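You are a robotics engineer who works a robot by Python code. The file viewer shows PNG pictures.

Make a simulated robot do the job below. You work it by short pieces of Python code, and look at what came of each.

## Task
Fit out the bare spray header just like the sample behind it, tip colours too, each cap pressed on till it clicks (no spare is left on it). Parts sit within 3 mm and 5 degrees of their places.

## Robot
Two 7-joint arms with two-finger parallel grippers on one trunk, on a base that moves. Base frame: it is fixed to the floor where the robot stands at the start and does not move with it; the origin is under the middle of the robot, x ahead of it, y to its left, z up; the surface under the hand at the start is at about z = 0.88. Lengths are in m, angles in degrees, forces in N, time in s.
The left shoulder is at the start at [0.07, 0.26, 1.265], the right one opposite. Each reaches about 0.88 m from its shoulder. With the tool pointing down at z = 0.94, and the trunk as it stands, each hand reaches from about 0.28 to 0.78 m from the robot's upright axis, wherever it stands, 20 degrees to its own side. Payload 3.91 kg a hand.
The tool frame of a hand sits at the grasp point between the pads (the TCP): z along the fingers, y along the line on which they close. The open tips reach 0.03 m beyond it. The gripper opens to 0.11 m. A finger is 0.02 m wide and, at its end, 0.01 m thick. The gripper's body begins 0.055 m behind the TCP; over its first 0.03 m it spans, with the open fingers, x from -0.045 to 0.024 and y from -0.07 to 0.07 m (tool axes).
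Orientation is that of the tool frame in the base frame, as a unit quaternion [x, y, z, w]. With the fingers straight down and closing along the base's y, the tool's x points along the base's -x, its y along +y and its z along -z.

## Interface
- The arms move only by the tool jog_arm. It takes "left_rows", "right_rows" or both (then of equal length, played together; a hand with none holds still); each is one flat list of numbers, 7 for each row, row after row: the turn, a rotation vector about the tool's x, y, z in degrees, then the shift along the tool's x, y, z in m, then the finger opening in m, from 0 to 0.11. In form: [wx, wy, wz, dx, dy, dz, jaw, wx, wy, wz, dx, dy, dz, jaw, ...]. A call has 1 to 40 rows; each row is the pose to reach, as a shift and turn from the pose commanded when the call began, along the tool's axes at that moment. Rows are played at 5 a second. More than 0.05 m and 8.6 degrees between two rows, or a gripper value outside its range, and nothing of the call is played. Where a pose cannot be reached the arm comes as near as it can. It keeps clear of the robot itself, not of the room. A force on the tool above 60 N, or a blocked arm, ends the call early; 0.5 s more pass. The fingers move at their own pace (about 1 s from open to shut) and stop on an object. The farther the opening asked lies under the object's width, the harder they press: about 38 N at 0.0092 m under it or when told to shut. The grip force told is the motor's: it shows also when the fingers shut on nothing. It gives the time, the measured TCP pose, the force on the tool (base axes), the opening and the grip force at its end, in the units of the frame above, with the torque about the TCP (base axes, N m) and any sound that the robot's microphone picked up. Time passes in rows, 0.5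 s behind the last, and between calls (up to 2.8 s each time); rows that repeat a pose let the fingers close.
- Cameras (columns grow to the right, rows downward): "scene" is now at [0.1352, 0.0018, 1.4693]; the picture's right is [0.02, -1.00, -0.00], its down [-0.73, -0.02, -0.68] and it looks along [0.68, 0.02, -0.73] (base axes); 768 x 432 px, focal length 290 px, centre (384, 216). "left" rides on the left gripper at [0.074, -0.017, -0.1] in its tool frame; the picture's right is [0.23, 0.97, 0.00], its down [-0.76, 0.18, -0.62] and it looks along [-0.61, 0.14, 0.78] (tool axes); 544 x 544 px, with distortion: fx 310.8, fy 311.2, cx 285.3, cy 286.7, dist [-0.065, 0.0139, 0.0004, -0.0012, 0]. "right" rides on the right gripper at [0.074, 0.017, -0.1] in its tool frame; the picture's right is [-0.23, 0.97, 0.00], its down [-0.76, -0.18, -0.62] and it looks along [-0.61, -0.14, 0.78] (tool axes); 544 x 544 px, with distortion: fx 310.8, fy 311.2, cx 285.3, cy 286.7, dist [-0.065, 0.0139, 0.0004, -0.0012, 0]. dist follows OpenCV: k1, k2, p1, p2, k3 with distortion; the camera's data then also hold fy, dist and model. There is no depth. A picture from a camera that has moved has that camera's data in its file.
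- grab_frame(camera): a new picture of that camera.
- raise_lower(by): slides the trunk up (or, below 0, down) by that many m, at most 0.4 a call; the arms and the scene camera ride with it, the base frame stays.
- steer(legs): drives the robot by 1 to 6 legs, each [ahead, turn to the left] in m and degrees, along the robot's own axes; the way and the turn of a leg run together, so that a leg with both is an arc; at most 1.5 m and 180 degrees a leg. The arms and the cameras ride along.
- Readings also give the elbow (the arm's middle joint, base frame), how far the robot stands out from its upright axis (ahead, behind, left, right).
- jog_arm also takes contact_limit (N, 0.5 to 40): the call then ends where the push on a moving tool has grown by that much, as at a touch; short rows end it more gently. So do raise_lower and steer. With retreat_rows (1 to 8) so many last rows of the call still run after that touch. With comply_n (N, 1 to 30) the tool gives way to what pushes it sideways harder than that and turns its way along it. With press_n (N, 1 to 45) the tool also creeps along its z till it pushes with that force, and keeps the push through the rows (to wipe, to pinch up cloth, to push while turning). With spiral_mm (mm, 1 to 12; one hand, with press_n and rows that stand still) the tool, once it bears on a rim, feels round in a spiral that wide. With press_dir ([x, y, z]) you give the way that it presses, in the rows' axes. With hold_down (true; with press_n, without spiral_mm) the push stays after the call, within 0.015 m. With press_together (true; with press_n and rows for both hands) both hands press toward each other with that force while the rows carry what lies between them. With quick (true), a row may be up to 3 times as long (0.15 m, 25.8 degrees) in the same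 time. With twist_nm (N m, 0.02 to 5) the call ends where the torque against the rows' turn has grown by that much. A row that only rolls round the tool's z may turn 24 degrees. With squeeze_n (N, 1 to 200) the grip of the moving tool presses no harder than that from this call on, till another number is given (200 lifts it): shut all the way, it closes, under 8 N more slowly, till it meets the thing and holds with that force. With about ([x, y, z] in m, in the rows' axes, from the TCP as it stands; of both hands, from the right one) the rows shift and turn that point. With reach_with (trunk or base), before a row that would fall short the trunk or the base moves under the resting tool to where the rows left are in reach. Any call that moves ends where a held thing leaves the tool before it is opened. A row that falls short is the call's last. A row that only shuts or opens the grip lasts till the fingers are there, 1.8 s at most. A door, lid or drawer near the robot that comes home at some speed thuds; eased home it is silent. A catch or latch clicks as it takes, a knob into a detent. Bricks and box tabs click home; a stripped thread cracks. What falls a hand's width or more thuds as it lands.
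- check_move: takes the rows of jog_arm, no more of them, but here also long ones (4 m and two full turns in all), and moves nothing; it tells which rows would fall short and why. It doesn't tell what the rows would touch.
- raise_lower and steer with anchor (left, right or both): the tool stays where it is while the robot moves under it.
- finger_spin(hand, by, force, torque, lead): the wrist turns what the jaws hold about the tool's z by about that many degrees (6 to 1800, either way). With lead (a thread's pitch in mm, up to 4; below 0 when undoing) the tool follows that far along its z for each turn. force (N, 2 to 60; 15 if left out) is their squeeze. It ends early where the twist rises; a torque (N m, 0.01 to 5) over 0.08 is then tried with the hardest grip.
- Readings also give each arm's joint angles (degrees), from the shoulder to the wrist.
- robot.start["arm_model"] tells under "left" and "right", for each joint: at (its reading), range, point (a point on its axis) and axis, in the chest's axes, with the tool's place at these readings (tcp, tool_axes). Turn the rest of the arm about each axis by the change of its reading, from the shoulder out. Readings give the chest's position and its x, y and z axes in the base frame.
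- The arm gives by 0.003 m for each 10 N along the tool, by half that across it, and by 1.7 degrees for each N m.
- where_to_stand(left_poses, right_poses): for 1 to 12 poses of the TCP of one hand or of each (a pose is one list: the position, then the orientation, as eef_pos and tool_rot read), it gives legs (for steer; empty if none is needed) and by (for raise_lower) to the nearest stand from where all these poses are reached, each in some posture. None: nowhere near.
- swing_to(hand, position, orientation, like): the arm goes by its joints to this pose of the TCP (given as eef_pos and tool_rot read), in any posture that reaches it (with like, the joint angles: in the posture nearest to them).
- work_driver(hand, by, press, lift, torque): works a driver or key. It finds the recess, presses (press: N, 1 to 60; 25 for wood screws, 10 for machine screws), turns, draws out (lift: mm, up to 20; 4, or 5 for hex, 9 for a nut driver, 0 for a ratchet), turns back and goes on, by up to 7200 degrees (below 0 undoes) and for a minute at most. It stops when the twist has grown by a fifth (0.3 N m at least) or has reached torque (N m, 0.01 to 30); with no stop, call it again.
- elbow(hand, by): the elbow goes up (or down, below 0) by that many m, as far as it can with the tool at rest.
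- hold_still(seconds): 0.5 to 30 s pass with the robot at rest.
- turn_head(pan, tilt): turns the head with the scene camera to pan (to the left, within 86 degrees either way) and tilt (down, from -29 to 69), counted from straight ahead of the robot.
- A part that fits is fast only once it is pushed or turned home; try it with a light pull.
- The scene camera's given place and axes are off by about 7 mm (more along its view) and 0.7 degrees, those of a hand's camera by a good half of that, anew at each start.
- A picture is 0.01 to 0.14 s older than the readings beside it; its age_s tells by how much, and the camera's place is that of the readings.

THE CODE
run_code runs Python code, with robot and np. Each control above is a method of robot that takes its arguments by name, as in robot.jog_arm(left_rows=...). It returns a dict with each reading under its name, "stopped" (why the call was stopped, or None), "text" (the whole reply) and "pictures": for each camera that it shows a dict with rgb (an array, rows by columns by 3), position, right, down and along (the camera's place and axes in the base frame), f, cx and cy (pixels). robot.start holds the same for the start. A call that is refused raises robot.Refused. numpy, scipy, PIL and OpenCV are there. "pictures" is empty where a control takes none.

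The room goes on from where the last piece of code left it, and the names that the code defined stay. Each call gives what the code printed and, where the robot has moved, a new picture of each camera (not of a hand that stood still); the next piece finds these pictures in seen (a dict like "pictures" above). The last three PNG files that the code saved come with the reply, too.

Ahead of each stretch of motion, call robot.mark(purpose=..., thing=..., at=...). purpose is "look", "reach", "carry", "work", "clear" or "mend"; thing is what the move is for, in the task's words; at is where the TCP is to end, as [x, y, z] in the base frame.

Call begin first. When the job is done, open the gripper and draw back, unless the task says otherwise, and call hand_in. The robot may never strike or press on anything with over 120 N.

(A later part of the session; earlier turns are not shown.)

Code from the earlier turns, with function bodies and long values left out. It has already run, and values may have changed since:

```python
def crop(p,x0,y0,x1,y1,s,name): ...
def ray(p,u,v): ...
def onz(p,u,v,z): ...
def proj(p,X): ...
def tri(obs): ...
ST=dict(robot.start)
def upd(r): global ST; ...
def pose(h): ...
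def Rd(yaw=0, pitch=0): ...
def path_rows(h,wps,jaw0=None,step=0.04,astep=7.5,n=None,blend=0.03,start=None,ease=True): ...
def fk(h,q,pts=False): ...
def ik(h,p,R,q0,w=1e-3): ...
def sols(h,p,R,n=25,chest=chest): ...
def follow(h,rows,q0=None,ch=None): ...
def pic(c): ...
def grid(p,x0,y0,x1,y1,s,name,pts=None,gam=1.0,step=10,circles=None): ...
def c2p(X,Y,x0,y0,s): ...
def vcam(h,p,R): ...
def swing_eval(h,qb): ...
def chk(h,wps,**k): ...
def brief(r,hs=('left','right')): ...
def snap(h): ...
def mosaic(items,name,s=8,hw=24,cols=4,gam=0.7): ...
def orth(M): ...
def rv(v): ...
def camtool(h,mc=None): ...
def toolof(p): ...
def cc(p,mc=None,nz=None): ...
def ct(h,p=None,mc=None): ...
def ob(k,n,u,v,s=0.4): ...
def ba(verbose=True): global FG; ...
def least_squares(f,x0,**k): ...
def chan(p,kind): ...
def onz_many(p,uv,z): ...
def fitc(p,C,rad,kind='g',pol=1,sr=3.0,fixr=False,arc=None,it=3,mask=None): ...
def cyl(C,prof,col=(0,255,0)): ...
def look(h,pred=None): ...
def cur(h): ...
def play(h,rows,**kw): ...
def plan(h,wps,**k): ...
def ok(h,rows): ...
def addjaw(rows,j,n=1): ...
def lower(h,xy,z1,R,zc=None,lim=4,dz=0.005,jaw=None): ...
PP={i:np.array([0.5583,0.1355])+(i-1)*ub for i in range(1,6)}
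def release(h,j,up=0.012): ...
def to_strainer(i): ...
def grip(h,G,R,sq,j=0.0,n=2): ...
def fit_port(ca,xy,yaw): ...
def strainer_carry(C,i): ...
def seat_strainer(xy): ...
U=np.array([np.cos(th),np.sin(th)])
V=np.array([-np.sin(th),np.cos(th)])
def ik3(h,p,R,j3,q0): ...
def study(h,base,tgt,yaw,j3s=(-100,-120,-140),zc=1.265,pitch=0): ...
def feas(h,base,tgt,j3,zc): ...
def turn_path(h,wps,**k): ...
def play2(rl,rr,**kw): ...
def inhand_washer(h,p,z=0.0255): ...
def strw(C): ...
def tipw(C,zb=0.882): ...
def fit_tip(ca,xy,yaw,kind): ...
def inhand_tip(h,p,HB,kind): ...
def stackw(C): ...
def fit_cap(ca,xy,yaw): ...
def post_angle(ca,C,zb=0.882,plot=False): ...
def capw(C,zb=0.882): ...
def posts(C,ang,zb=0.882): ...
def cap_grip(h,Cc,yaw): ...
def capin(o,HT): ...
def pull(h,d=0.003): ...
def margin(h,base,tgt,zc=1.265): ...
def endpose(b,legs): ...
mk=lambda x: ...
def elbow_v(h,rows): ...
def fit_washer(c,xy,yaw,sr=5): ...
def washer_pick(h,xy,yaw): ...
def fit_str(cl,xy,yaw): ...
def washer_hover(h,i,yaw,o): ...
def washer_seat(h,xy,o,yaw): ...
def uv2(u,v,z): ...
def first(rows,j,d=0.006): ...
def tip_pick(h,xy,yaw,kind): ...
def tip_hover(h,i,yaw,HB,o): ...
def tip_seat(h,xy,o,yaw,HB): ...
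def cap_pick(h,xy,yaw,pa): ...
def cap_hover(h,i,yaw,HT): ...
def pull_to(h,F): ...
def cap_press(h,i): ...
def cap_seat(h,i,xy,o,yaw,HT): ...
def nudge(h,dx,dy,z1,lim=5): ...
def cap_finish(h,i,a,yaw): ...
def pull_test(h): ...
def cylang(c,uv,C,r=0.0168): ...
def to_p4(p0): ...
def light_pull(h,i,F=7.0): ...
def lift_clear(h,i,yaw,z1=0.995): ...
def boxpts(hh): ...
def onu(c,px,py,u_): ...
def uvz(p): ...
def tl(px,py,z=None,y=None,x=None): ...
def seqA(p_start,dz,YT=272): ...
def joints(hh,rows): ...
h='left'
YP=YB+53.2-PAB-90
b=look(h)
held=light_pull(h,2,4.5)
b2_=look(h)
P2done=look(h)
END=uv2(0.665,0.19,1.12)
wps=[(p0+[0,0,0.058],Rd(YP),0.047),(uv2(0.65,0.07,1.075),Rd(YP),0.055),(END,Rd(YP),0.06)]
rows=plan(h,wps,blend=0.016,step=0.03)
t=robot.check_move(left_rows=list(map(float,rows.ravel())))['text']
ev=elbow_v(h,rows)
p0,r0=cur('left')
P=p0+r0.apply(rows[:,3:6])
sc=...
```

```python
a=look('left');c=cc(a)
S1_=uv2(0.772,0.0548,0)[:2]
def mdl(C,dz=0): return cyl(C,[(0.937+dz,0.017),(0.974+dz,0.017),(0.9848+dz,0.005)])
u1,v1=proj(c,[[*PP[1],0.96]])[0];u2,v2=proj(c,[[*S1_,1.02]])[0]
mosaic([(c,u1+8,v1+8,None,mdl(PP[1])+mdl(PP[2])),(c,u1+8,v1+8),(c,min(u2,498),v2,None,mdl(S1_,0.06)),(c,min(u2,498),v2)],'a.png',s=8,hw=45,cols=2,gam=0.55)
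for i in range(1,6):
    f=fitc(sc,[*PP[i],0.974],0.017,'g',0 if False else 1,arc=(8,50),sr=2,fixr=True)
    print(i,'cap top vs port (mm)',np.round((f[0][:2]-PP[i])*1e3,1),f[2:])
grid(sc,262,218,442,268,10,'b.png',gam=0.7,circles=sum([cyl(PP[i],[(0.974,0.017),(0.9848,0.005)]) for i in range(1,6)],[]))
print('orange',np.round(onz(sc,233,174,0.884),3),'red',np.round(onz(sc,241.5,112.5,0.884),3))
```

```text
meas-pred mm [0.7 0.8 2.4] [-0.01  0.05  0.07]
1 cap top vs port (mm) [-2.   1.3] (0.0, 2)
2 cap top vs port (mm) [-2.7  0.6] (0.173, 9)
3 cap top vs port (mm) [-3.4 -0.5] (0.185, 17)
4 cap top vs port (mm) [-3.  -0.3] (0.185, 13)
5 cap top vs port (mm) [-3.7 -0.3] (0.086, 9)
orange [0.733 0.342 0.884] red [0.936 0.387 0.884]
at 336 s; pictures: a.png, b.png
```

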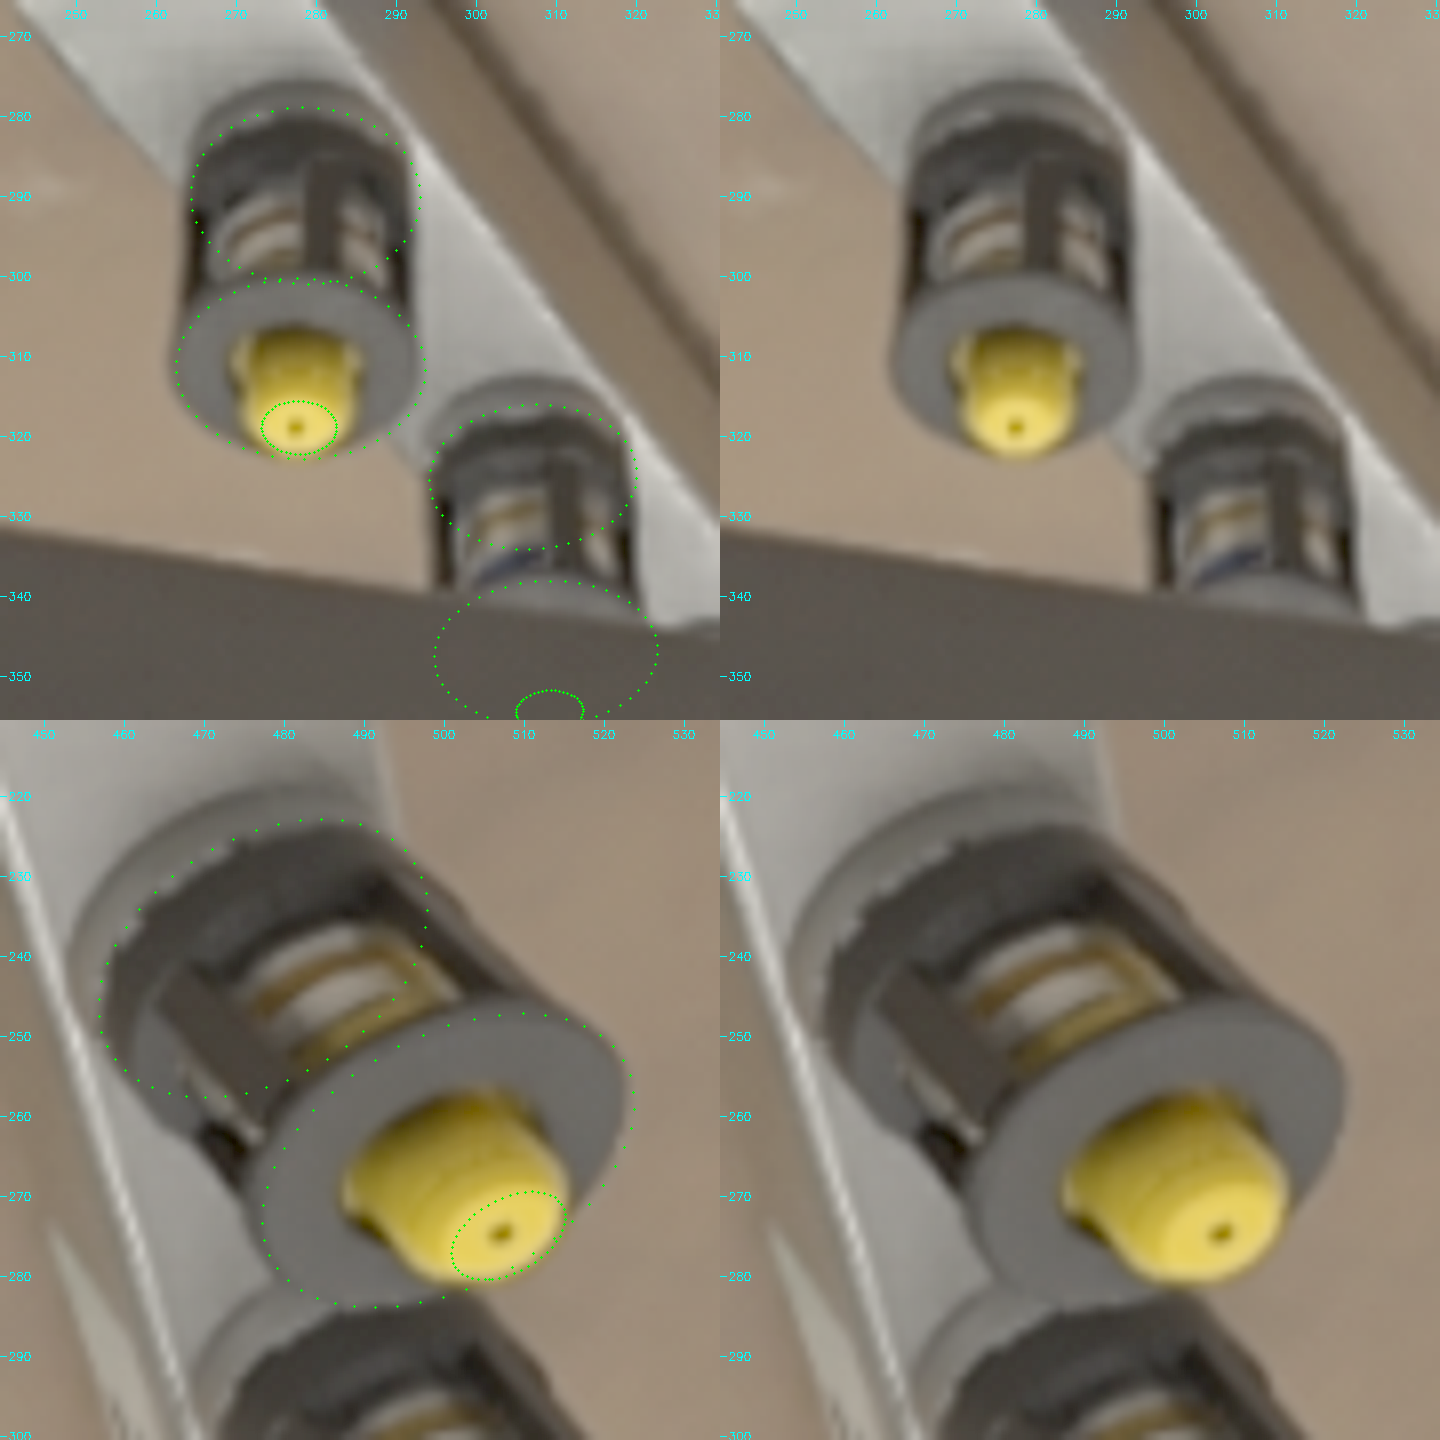

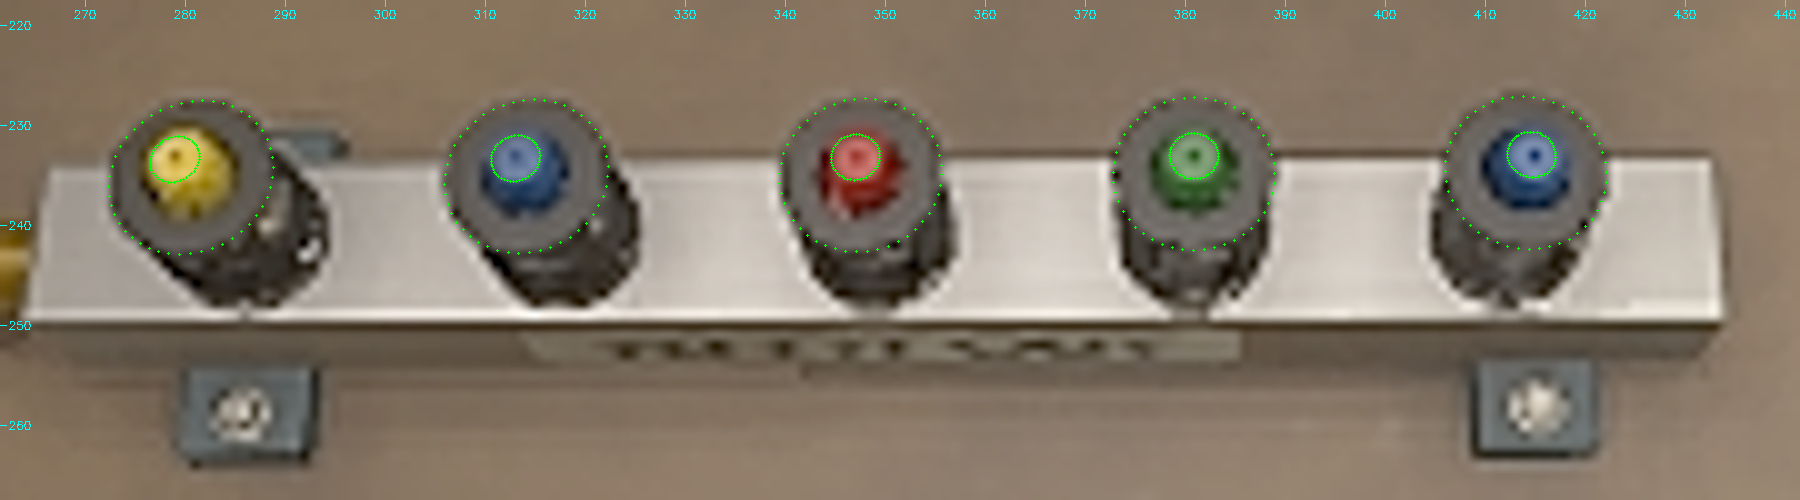

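```python
I=sc['rgb'].astype(float).sum(2)
for i in range(1,6):
    f=fitc(sc,[*PP[i],0.974],0.017,[1,0,-1.1],-1,arc=(8,65),sr=3,fixr=True)
    u_,v_=proj(sc,[[*PP[i],0.9848]])[0];U0,V0=int(round(u_)),int(round(v_))
    Wd=I[V0-1:V0+2,U0-1:U0+2];w_=np.clip(np.median(Wd)-Wd,0,None)**2;yy,xx=np.mgrid[-1:2,-1:2]
    hp=onz(sc,U0+(w_*xx).sum()/w_.sum(),V0+(w_*yy).sum()/w_.sum(),0.9848)
    print(i,'cap',np.round((f[0][:2]-PP[i])*1e3,1),f[2:],'nozzle',np.round((hp[:2]-PP[i])*1e3,1))
print(ST['left_gripper_width'],ST['right_gripper_width'],pose('left')[0],pose('right')[0])
```

```text
1 cap [0.1 1.9] (0.201, 25) nozzle [ 0.6 -0. ]
2 cap [-0.9  0.4] (0.188, 11) nozzle [0.8 0.5]
3 cap [-0.7 -0. ] (0.338, 26) nozzle [0.4 0. ]
4 cap [-1.3 -0.2] (0.225, 26) nozzle [ 0.  -0.2]
Traceback (most recent call last):
  File "code150", line 3, in <module>
    f=fitc(sc,[*PP[i],0.974],0.017,[1,0,-1.1],-1,arc=(8,65),sr=3,fixr=True)
  File "code29", line 28, in fitc
    E=(uv+s[j][:,None]*n)[ok];X=onz_many(p,E,C[2])[:,:2]
                                ~~~~~~~~^^^^^^^^^^
  File "code29", line 9, in onz_many
    xy=cv2.undistortPointsIter(uv,K,np.array(p.get('dist',np.zeros(5)),float),None,None,(3,50,1e-10))[:,0]
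       ~~~~~~~~~~~~~~~~~~~~~~~^^^^^^^^^^^^^^^^^^^^^^^^^^^^^^^^^^^^^^^^^^^^^^^^^^^^^^^^^^^^^^^^^^^^^^^
cv2.error: OpenCV(4.12.0) /io/opencv/modules/calib3d/src/undistort.dispatch.cpp:347: error: (-215:Assertion failed) CV_IS_MAT(_src) && CV_IS_MAT(_dst) && (_src->rows == 1 || _src->cols == 1) && (_dst->rows == 1 || _dst->cols == 1) && _src->cols + _src->rows - 1 == _dst->rows + _dst->cols - 1 && (CV_MAT_TYPE(_src->type) == CV_32FC2 || CV_MAT_TYPE(_src->type) == CV_64FC2) && (CV_MAT_TYPE(_dst->type) == CV_32FC2 || CV_MAT_TYPE(_dst->type) == CV_64FC2) in function 'cvUndistortPointsInternal'
at 336 s; pictures: none, as the robot has not moved
```

```python
i=5
u_,v_=proj(sc,[[*PP[i],0.9848]])[0];U0,V0=int(round(u_)),int(round(v_))
Wd=I[V0-1:V0+2,U0-1:U0+2];w_=np.clip(np.median(Wd)-Wd,0,None)**2;yy,xx=np.mgrid[-1:2,-1:2]
hp=onz(sc,U0+(w_*xx).sum()/w_.sum(),V0+(w_*yy).sum()/w_.sum(),0.9848);print('nozzle',np.round((hp[:2]-PP[i])*1e3,1))
try: f=fitc(sc,[*PP[i],0.974],0.017,[1,0,-1.1],1,arc=(8,65),sr=3,fixr=True);print(np.round((f[0][:2]-PP[i])*1e3,1),f[2:])
except Exception as e: print('no fit')
mosaic([(sc,414,238,None,cyl(PP[5],[(0.974,0.017),(0.9848,0.005)])),(sc,414,238)],'a.png',s=20,hw=18,cols=2,gam=0.7)
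print(ST['left_gripper_width'],ST['right_gripper_width'],pose('left')[0],pose('right')[0])
```

```text
nozzle [-0.1 -0.8]
no fit
0.0627 0.0504 [0.6324 0.283  1.1229] [ 0.7224 -0.3809  1.1782]
at 336 s; pictures: a.png
```

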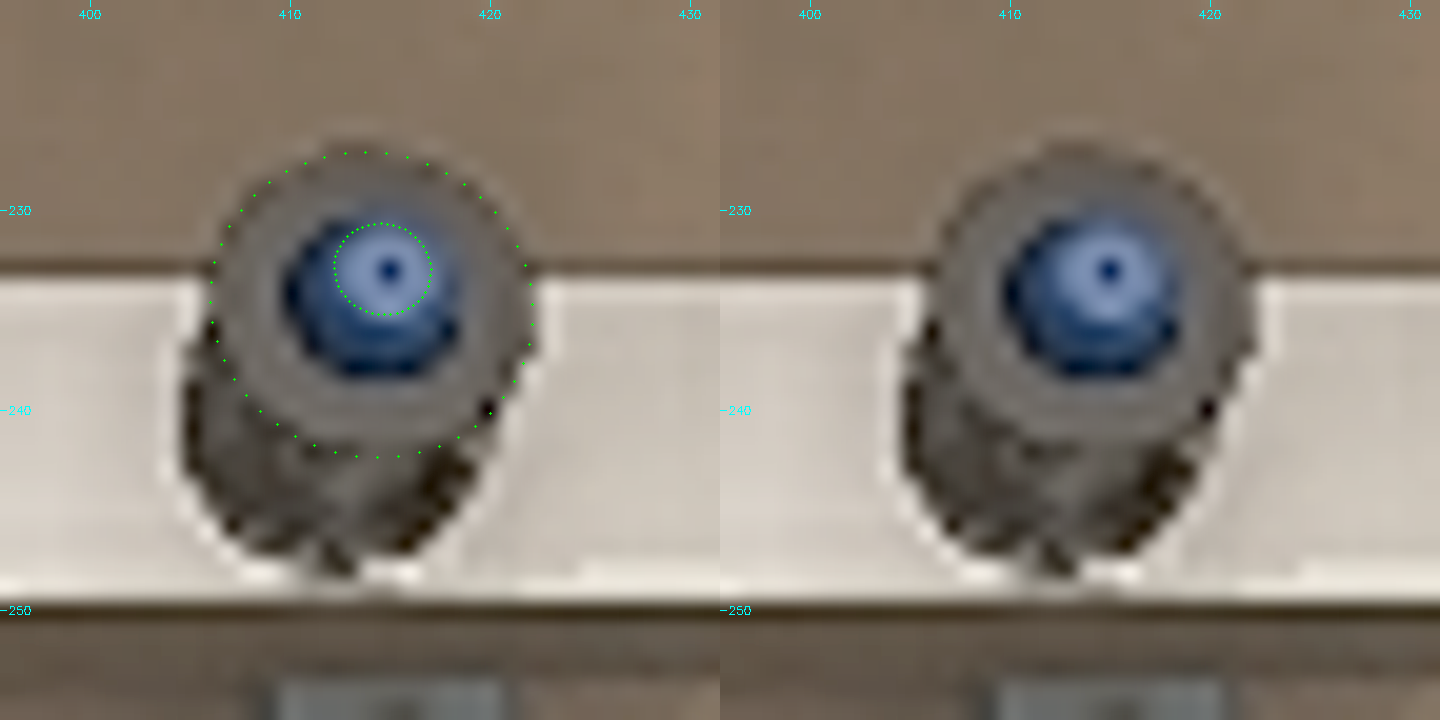

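Request:
hand_in()

```text
Handed in.
```

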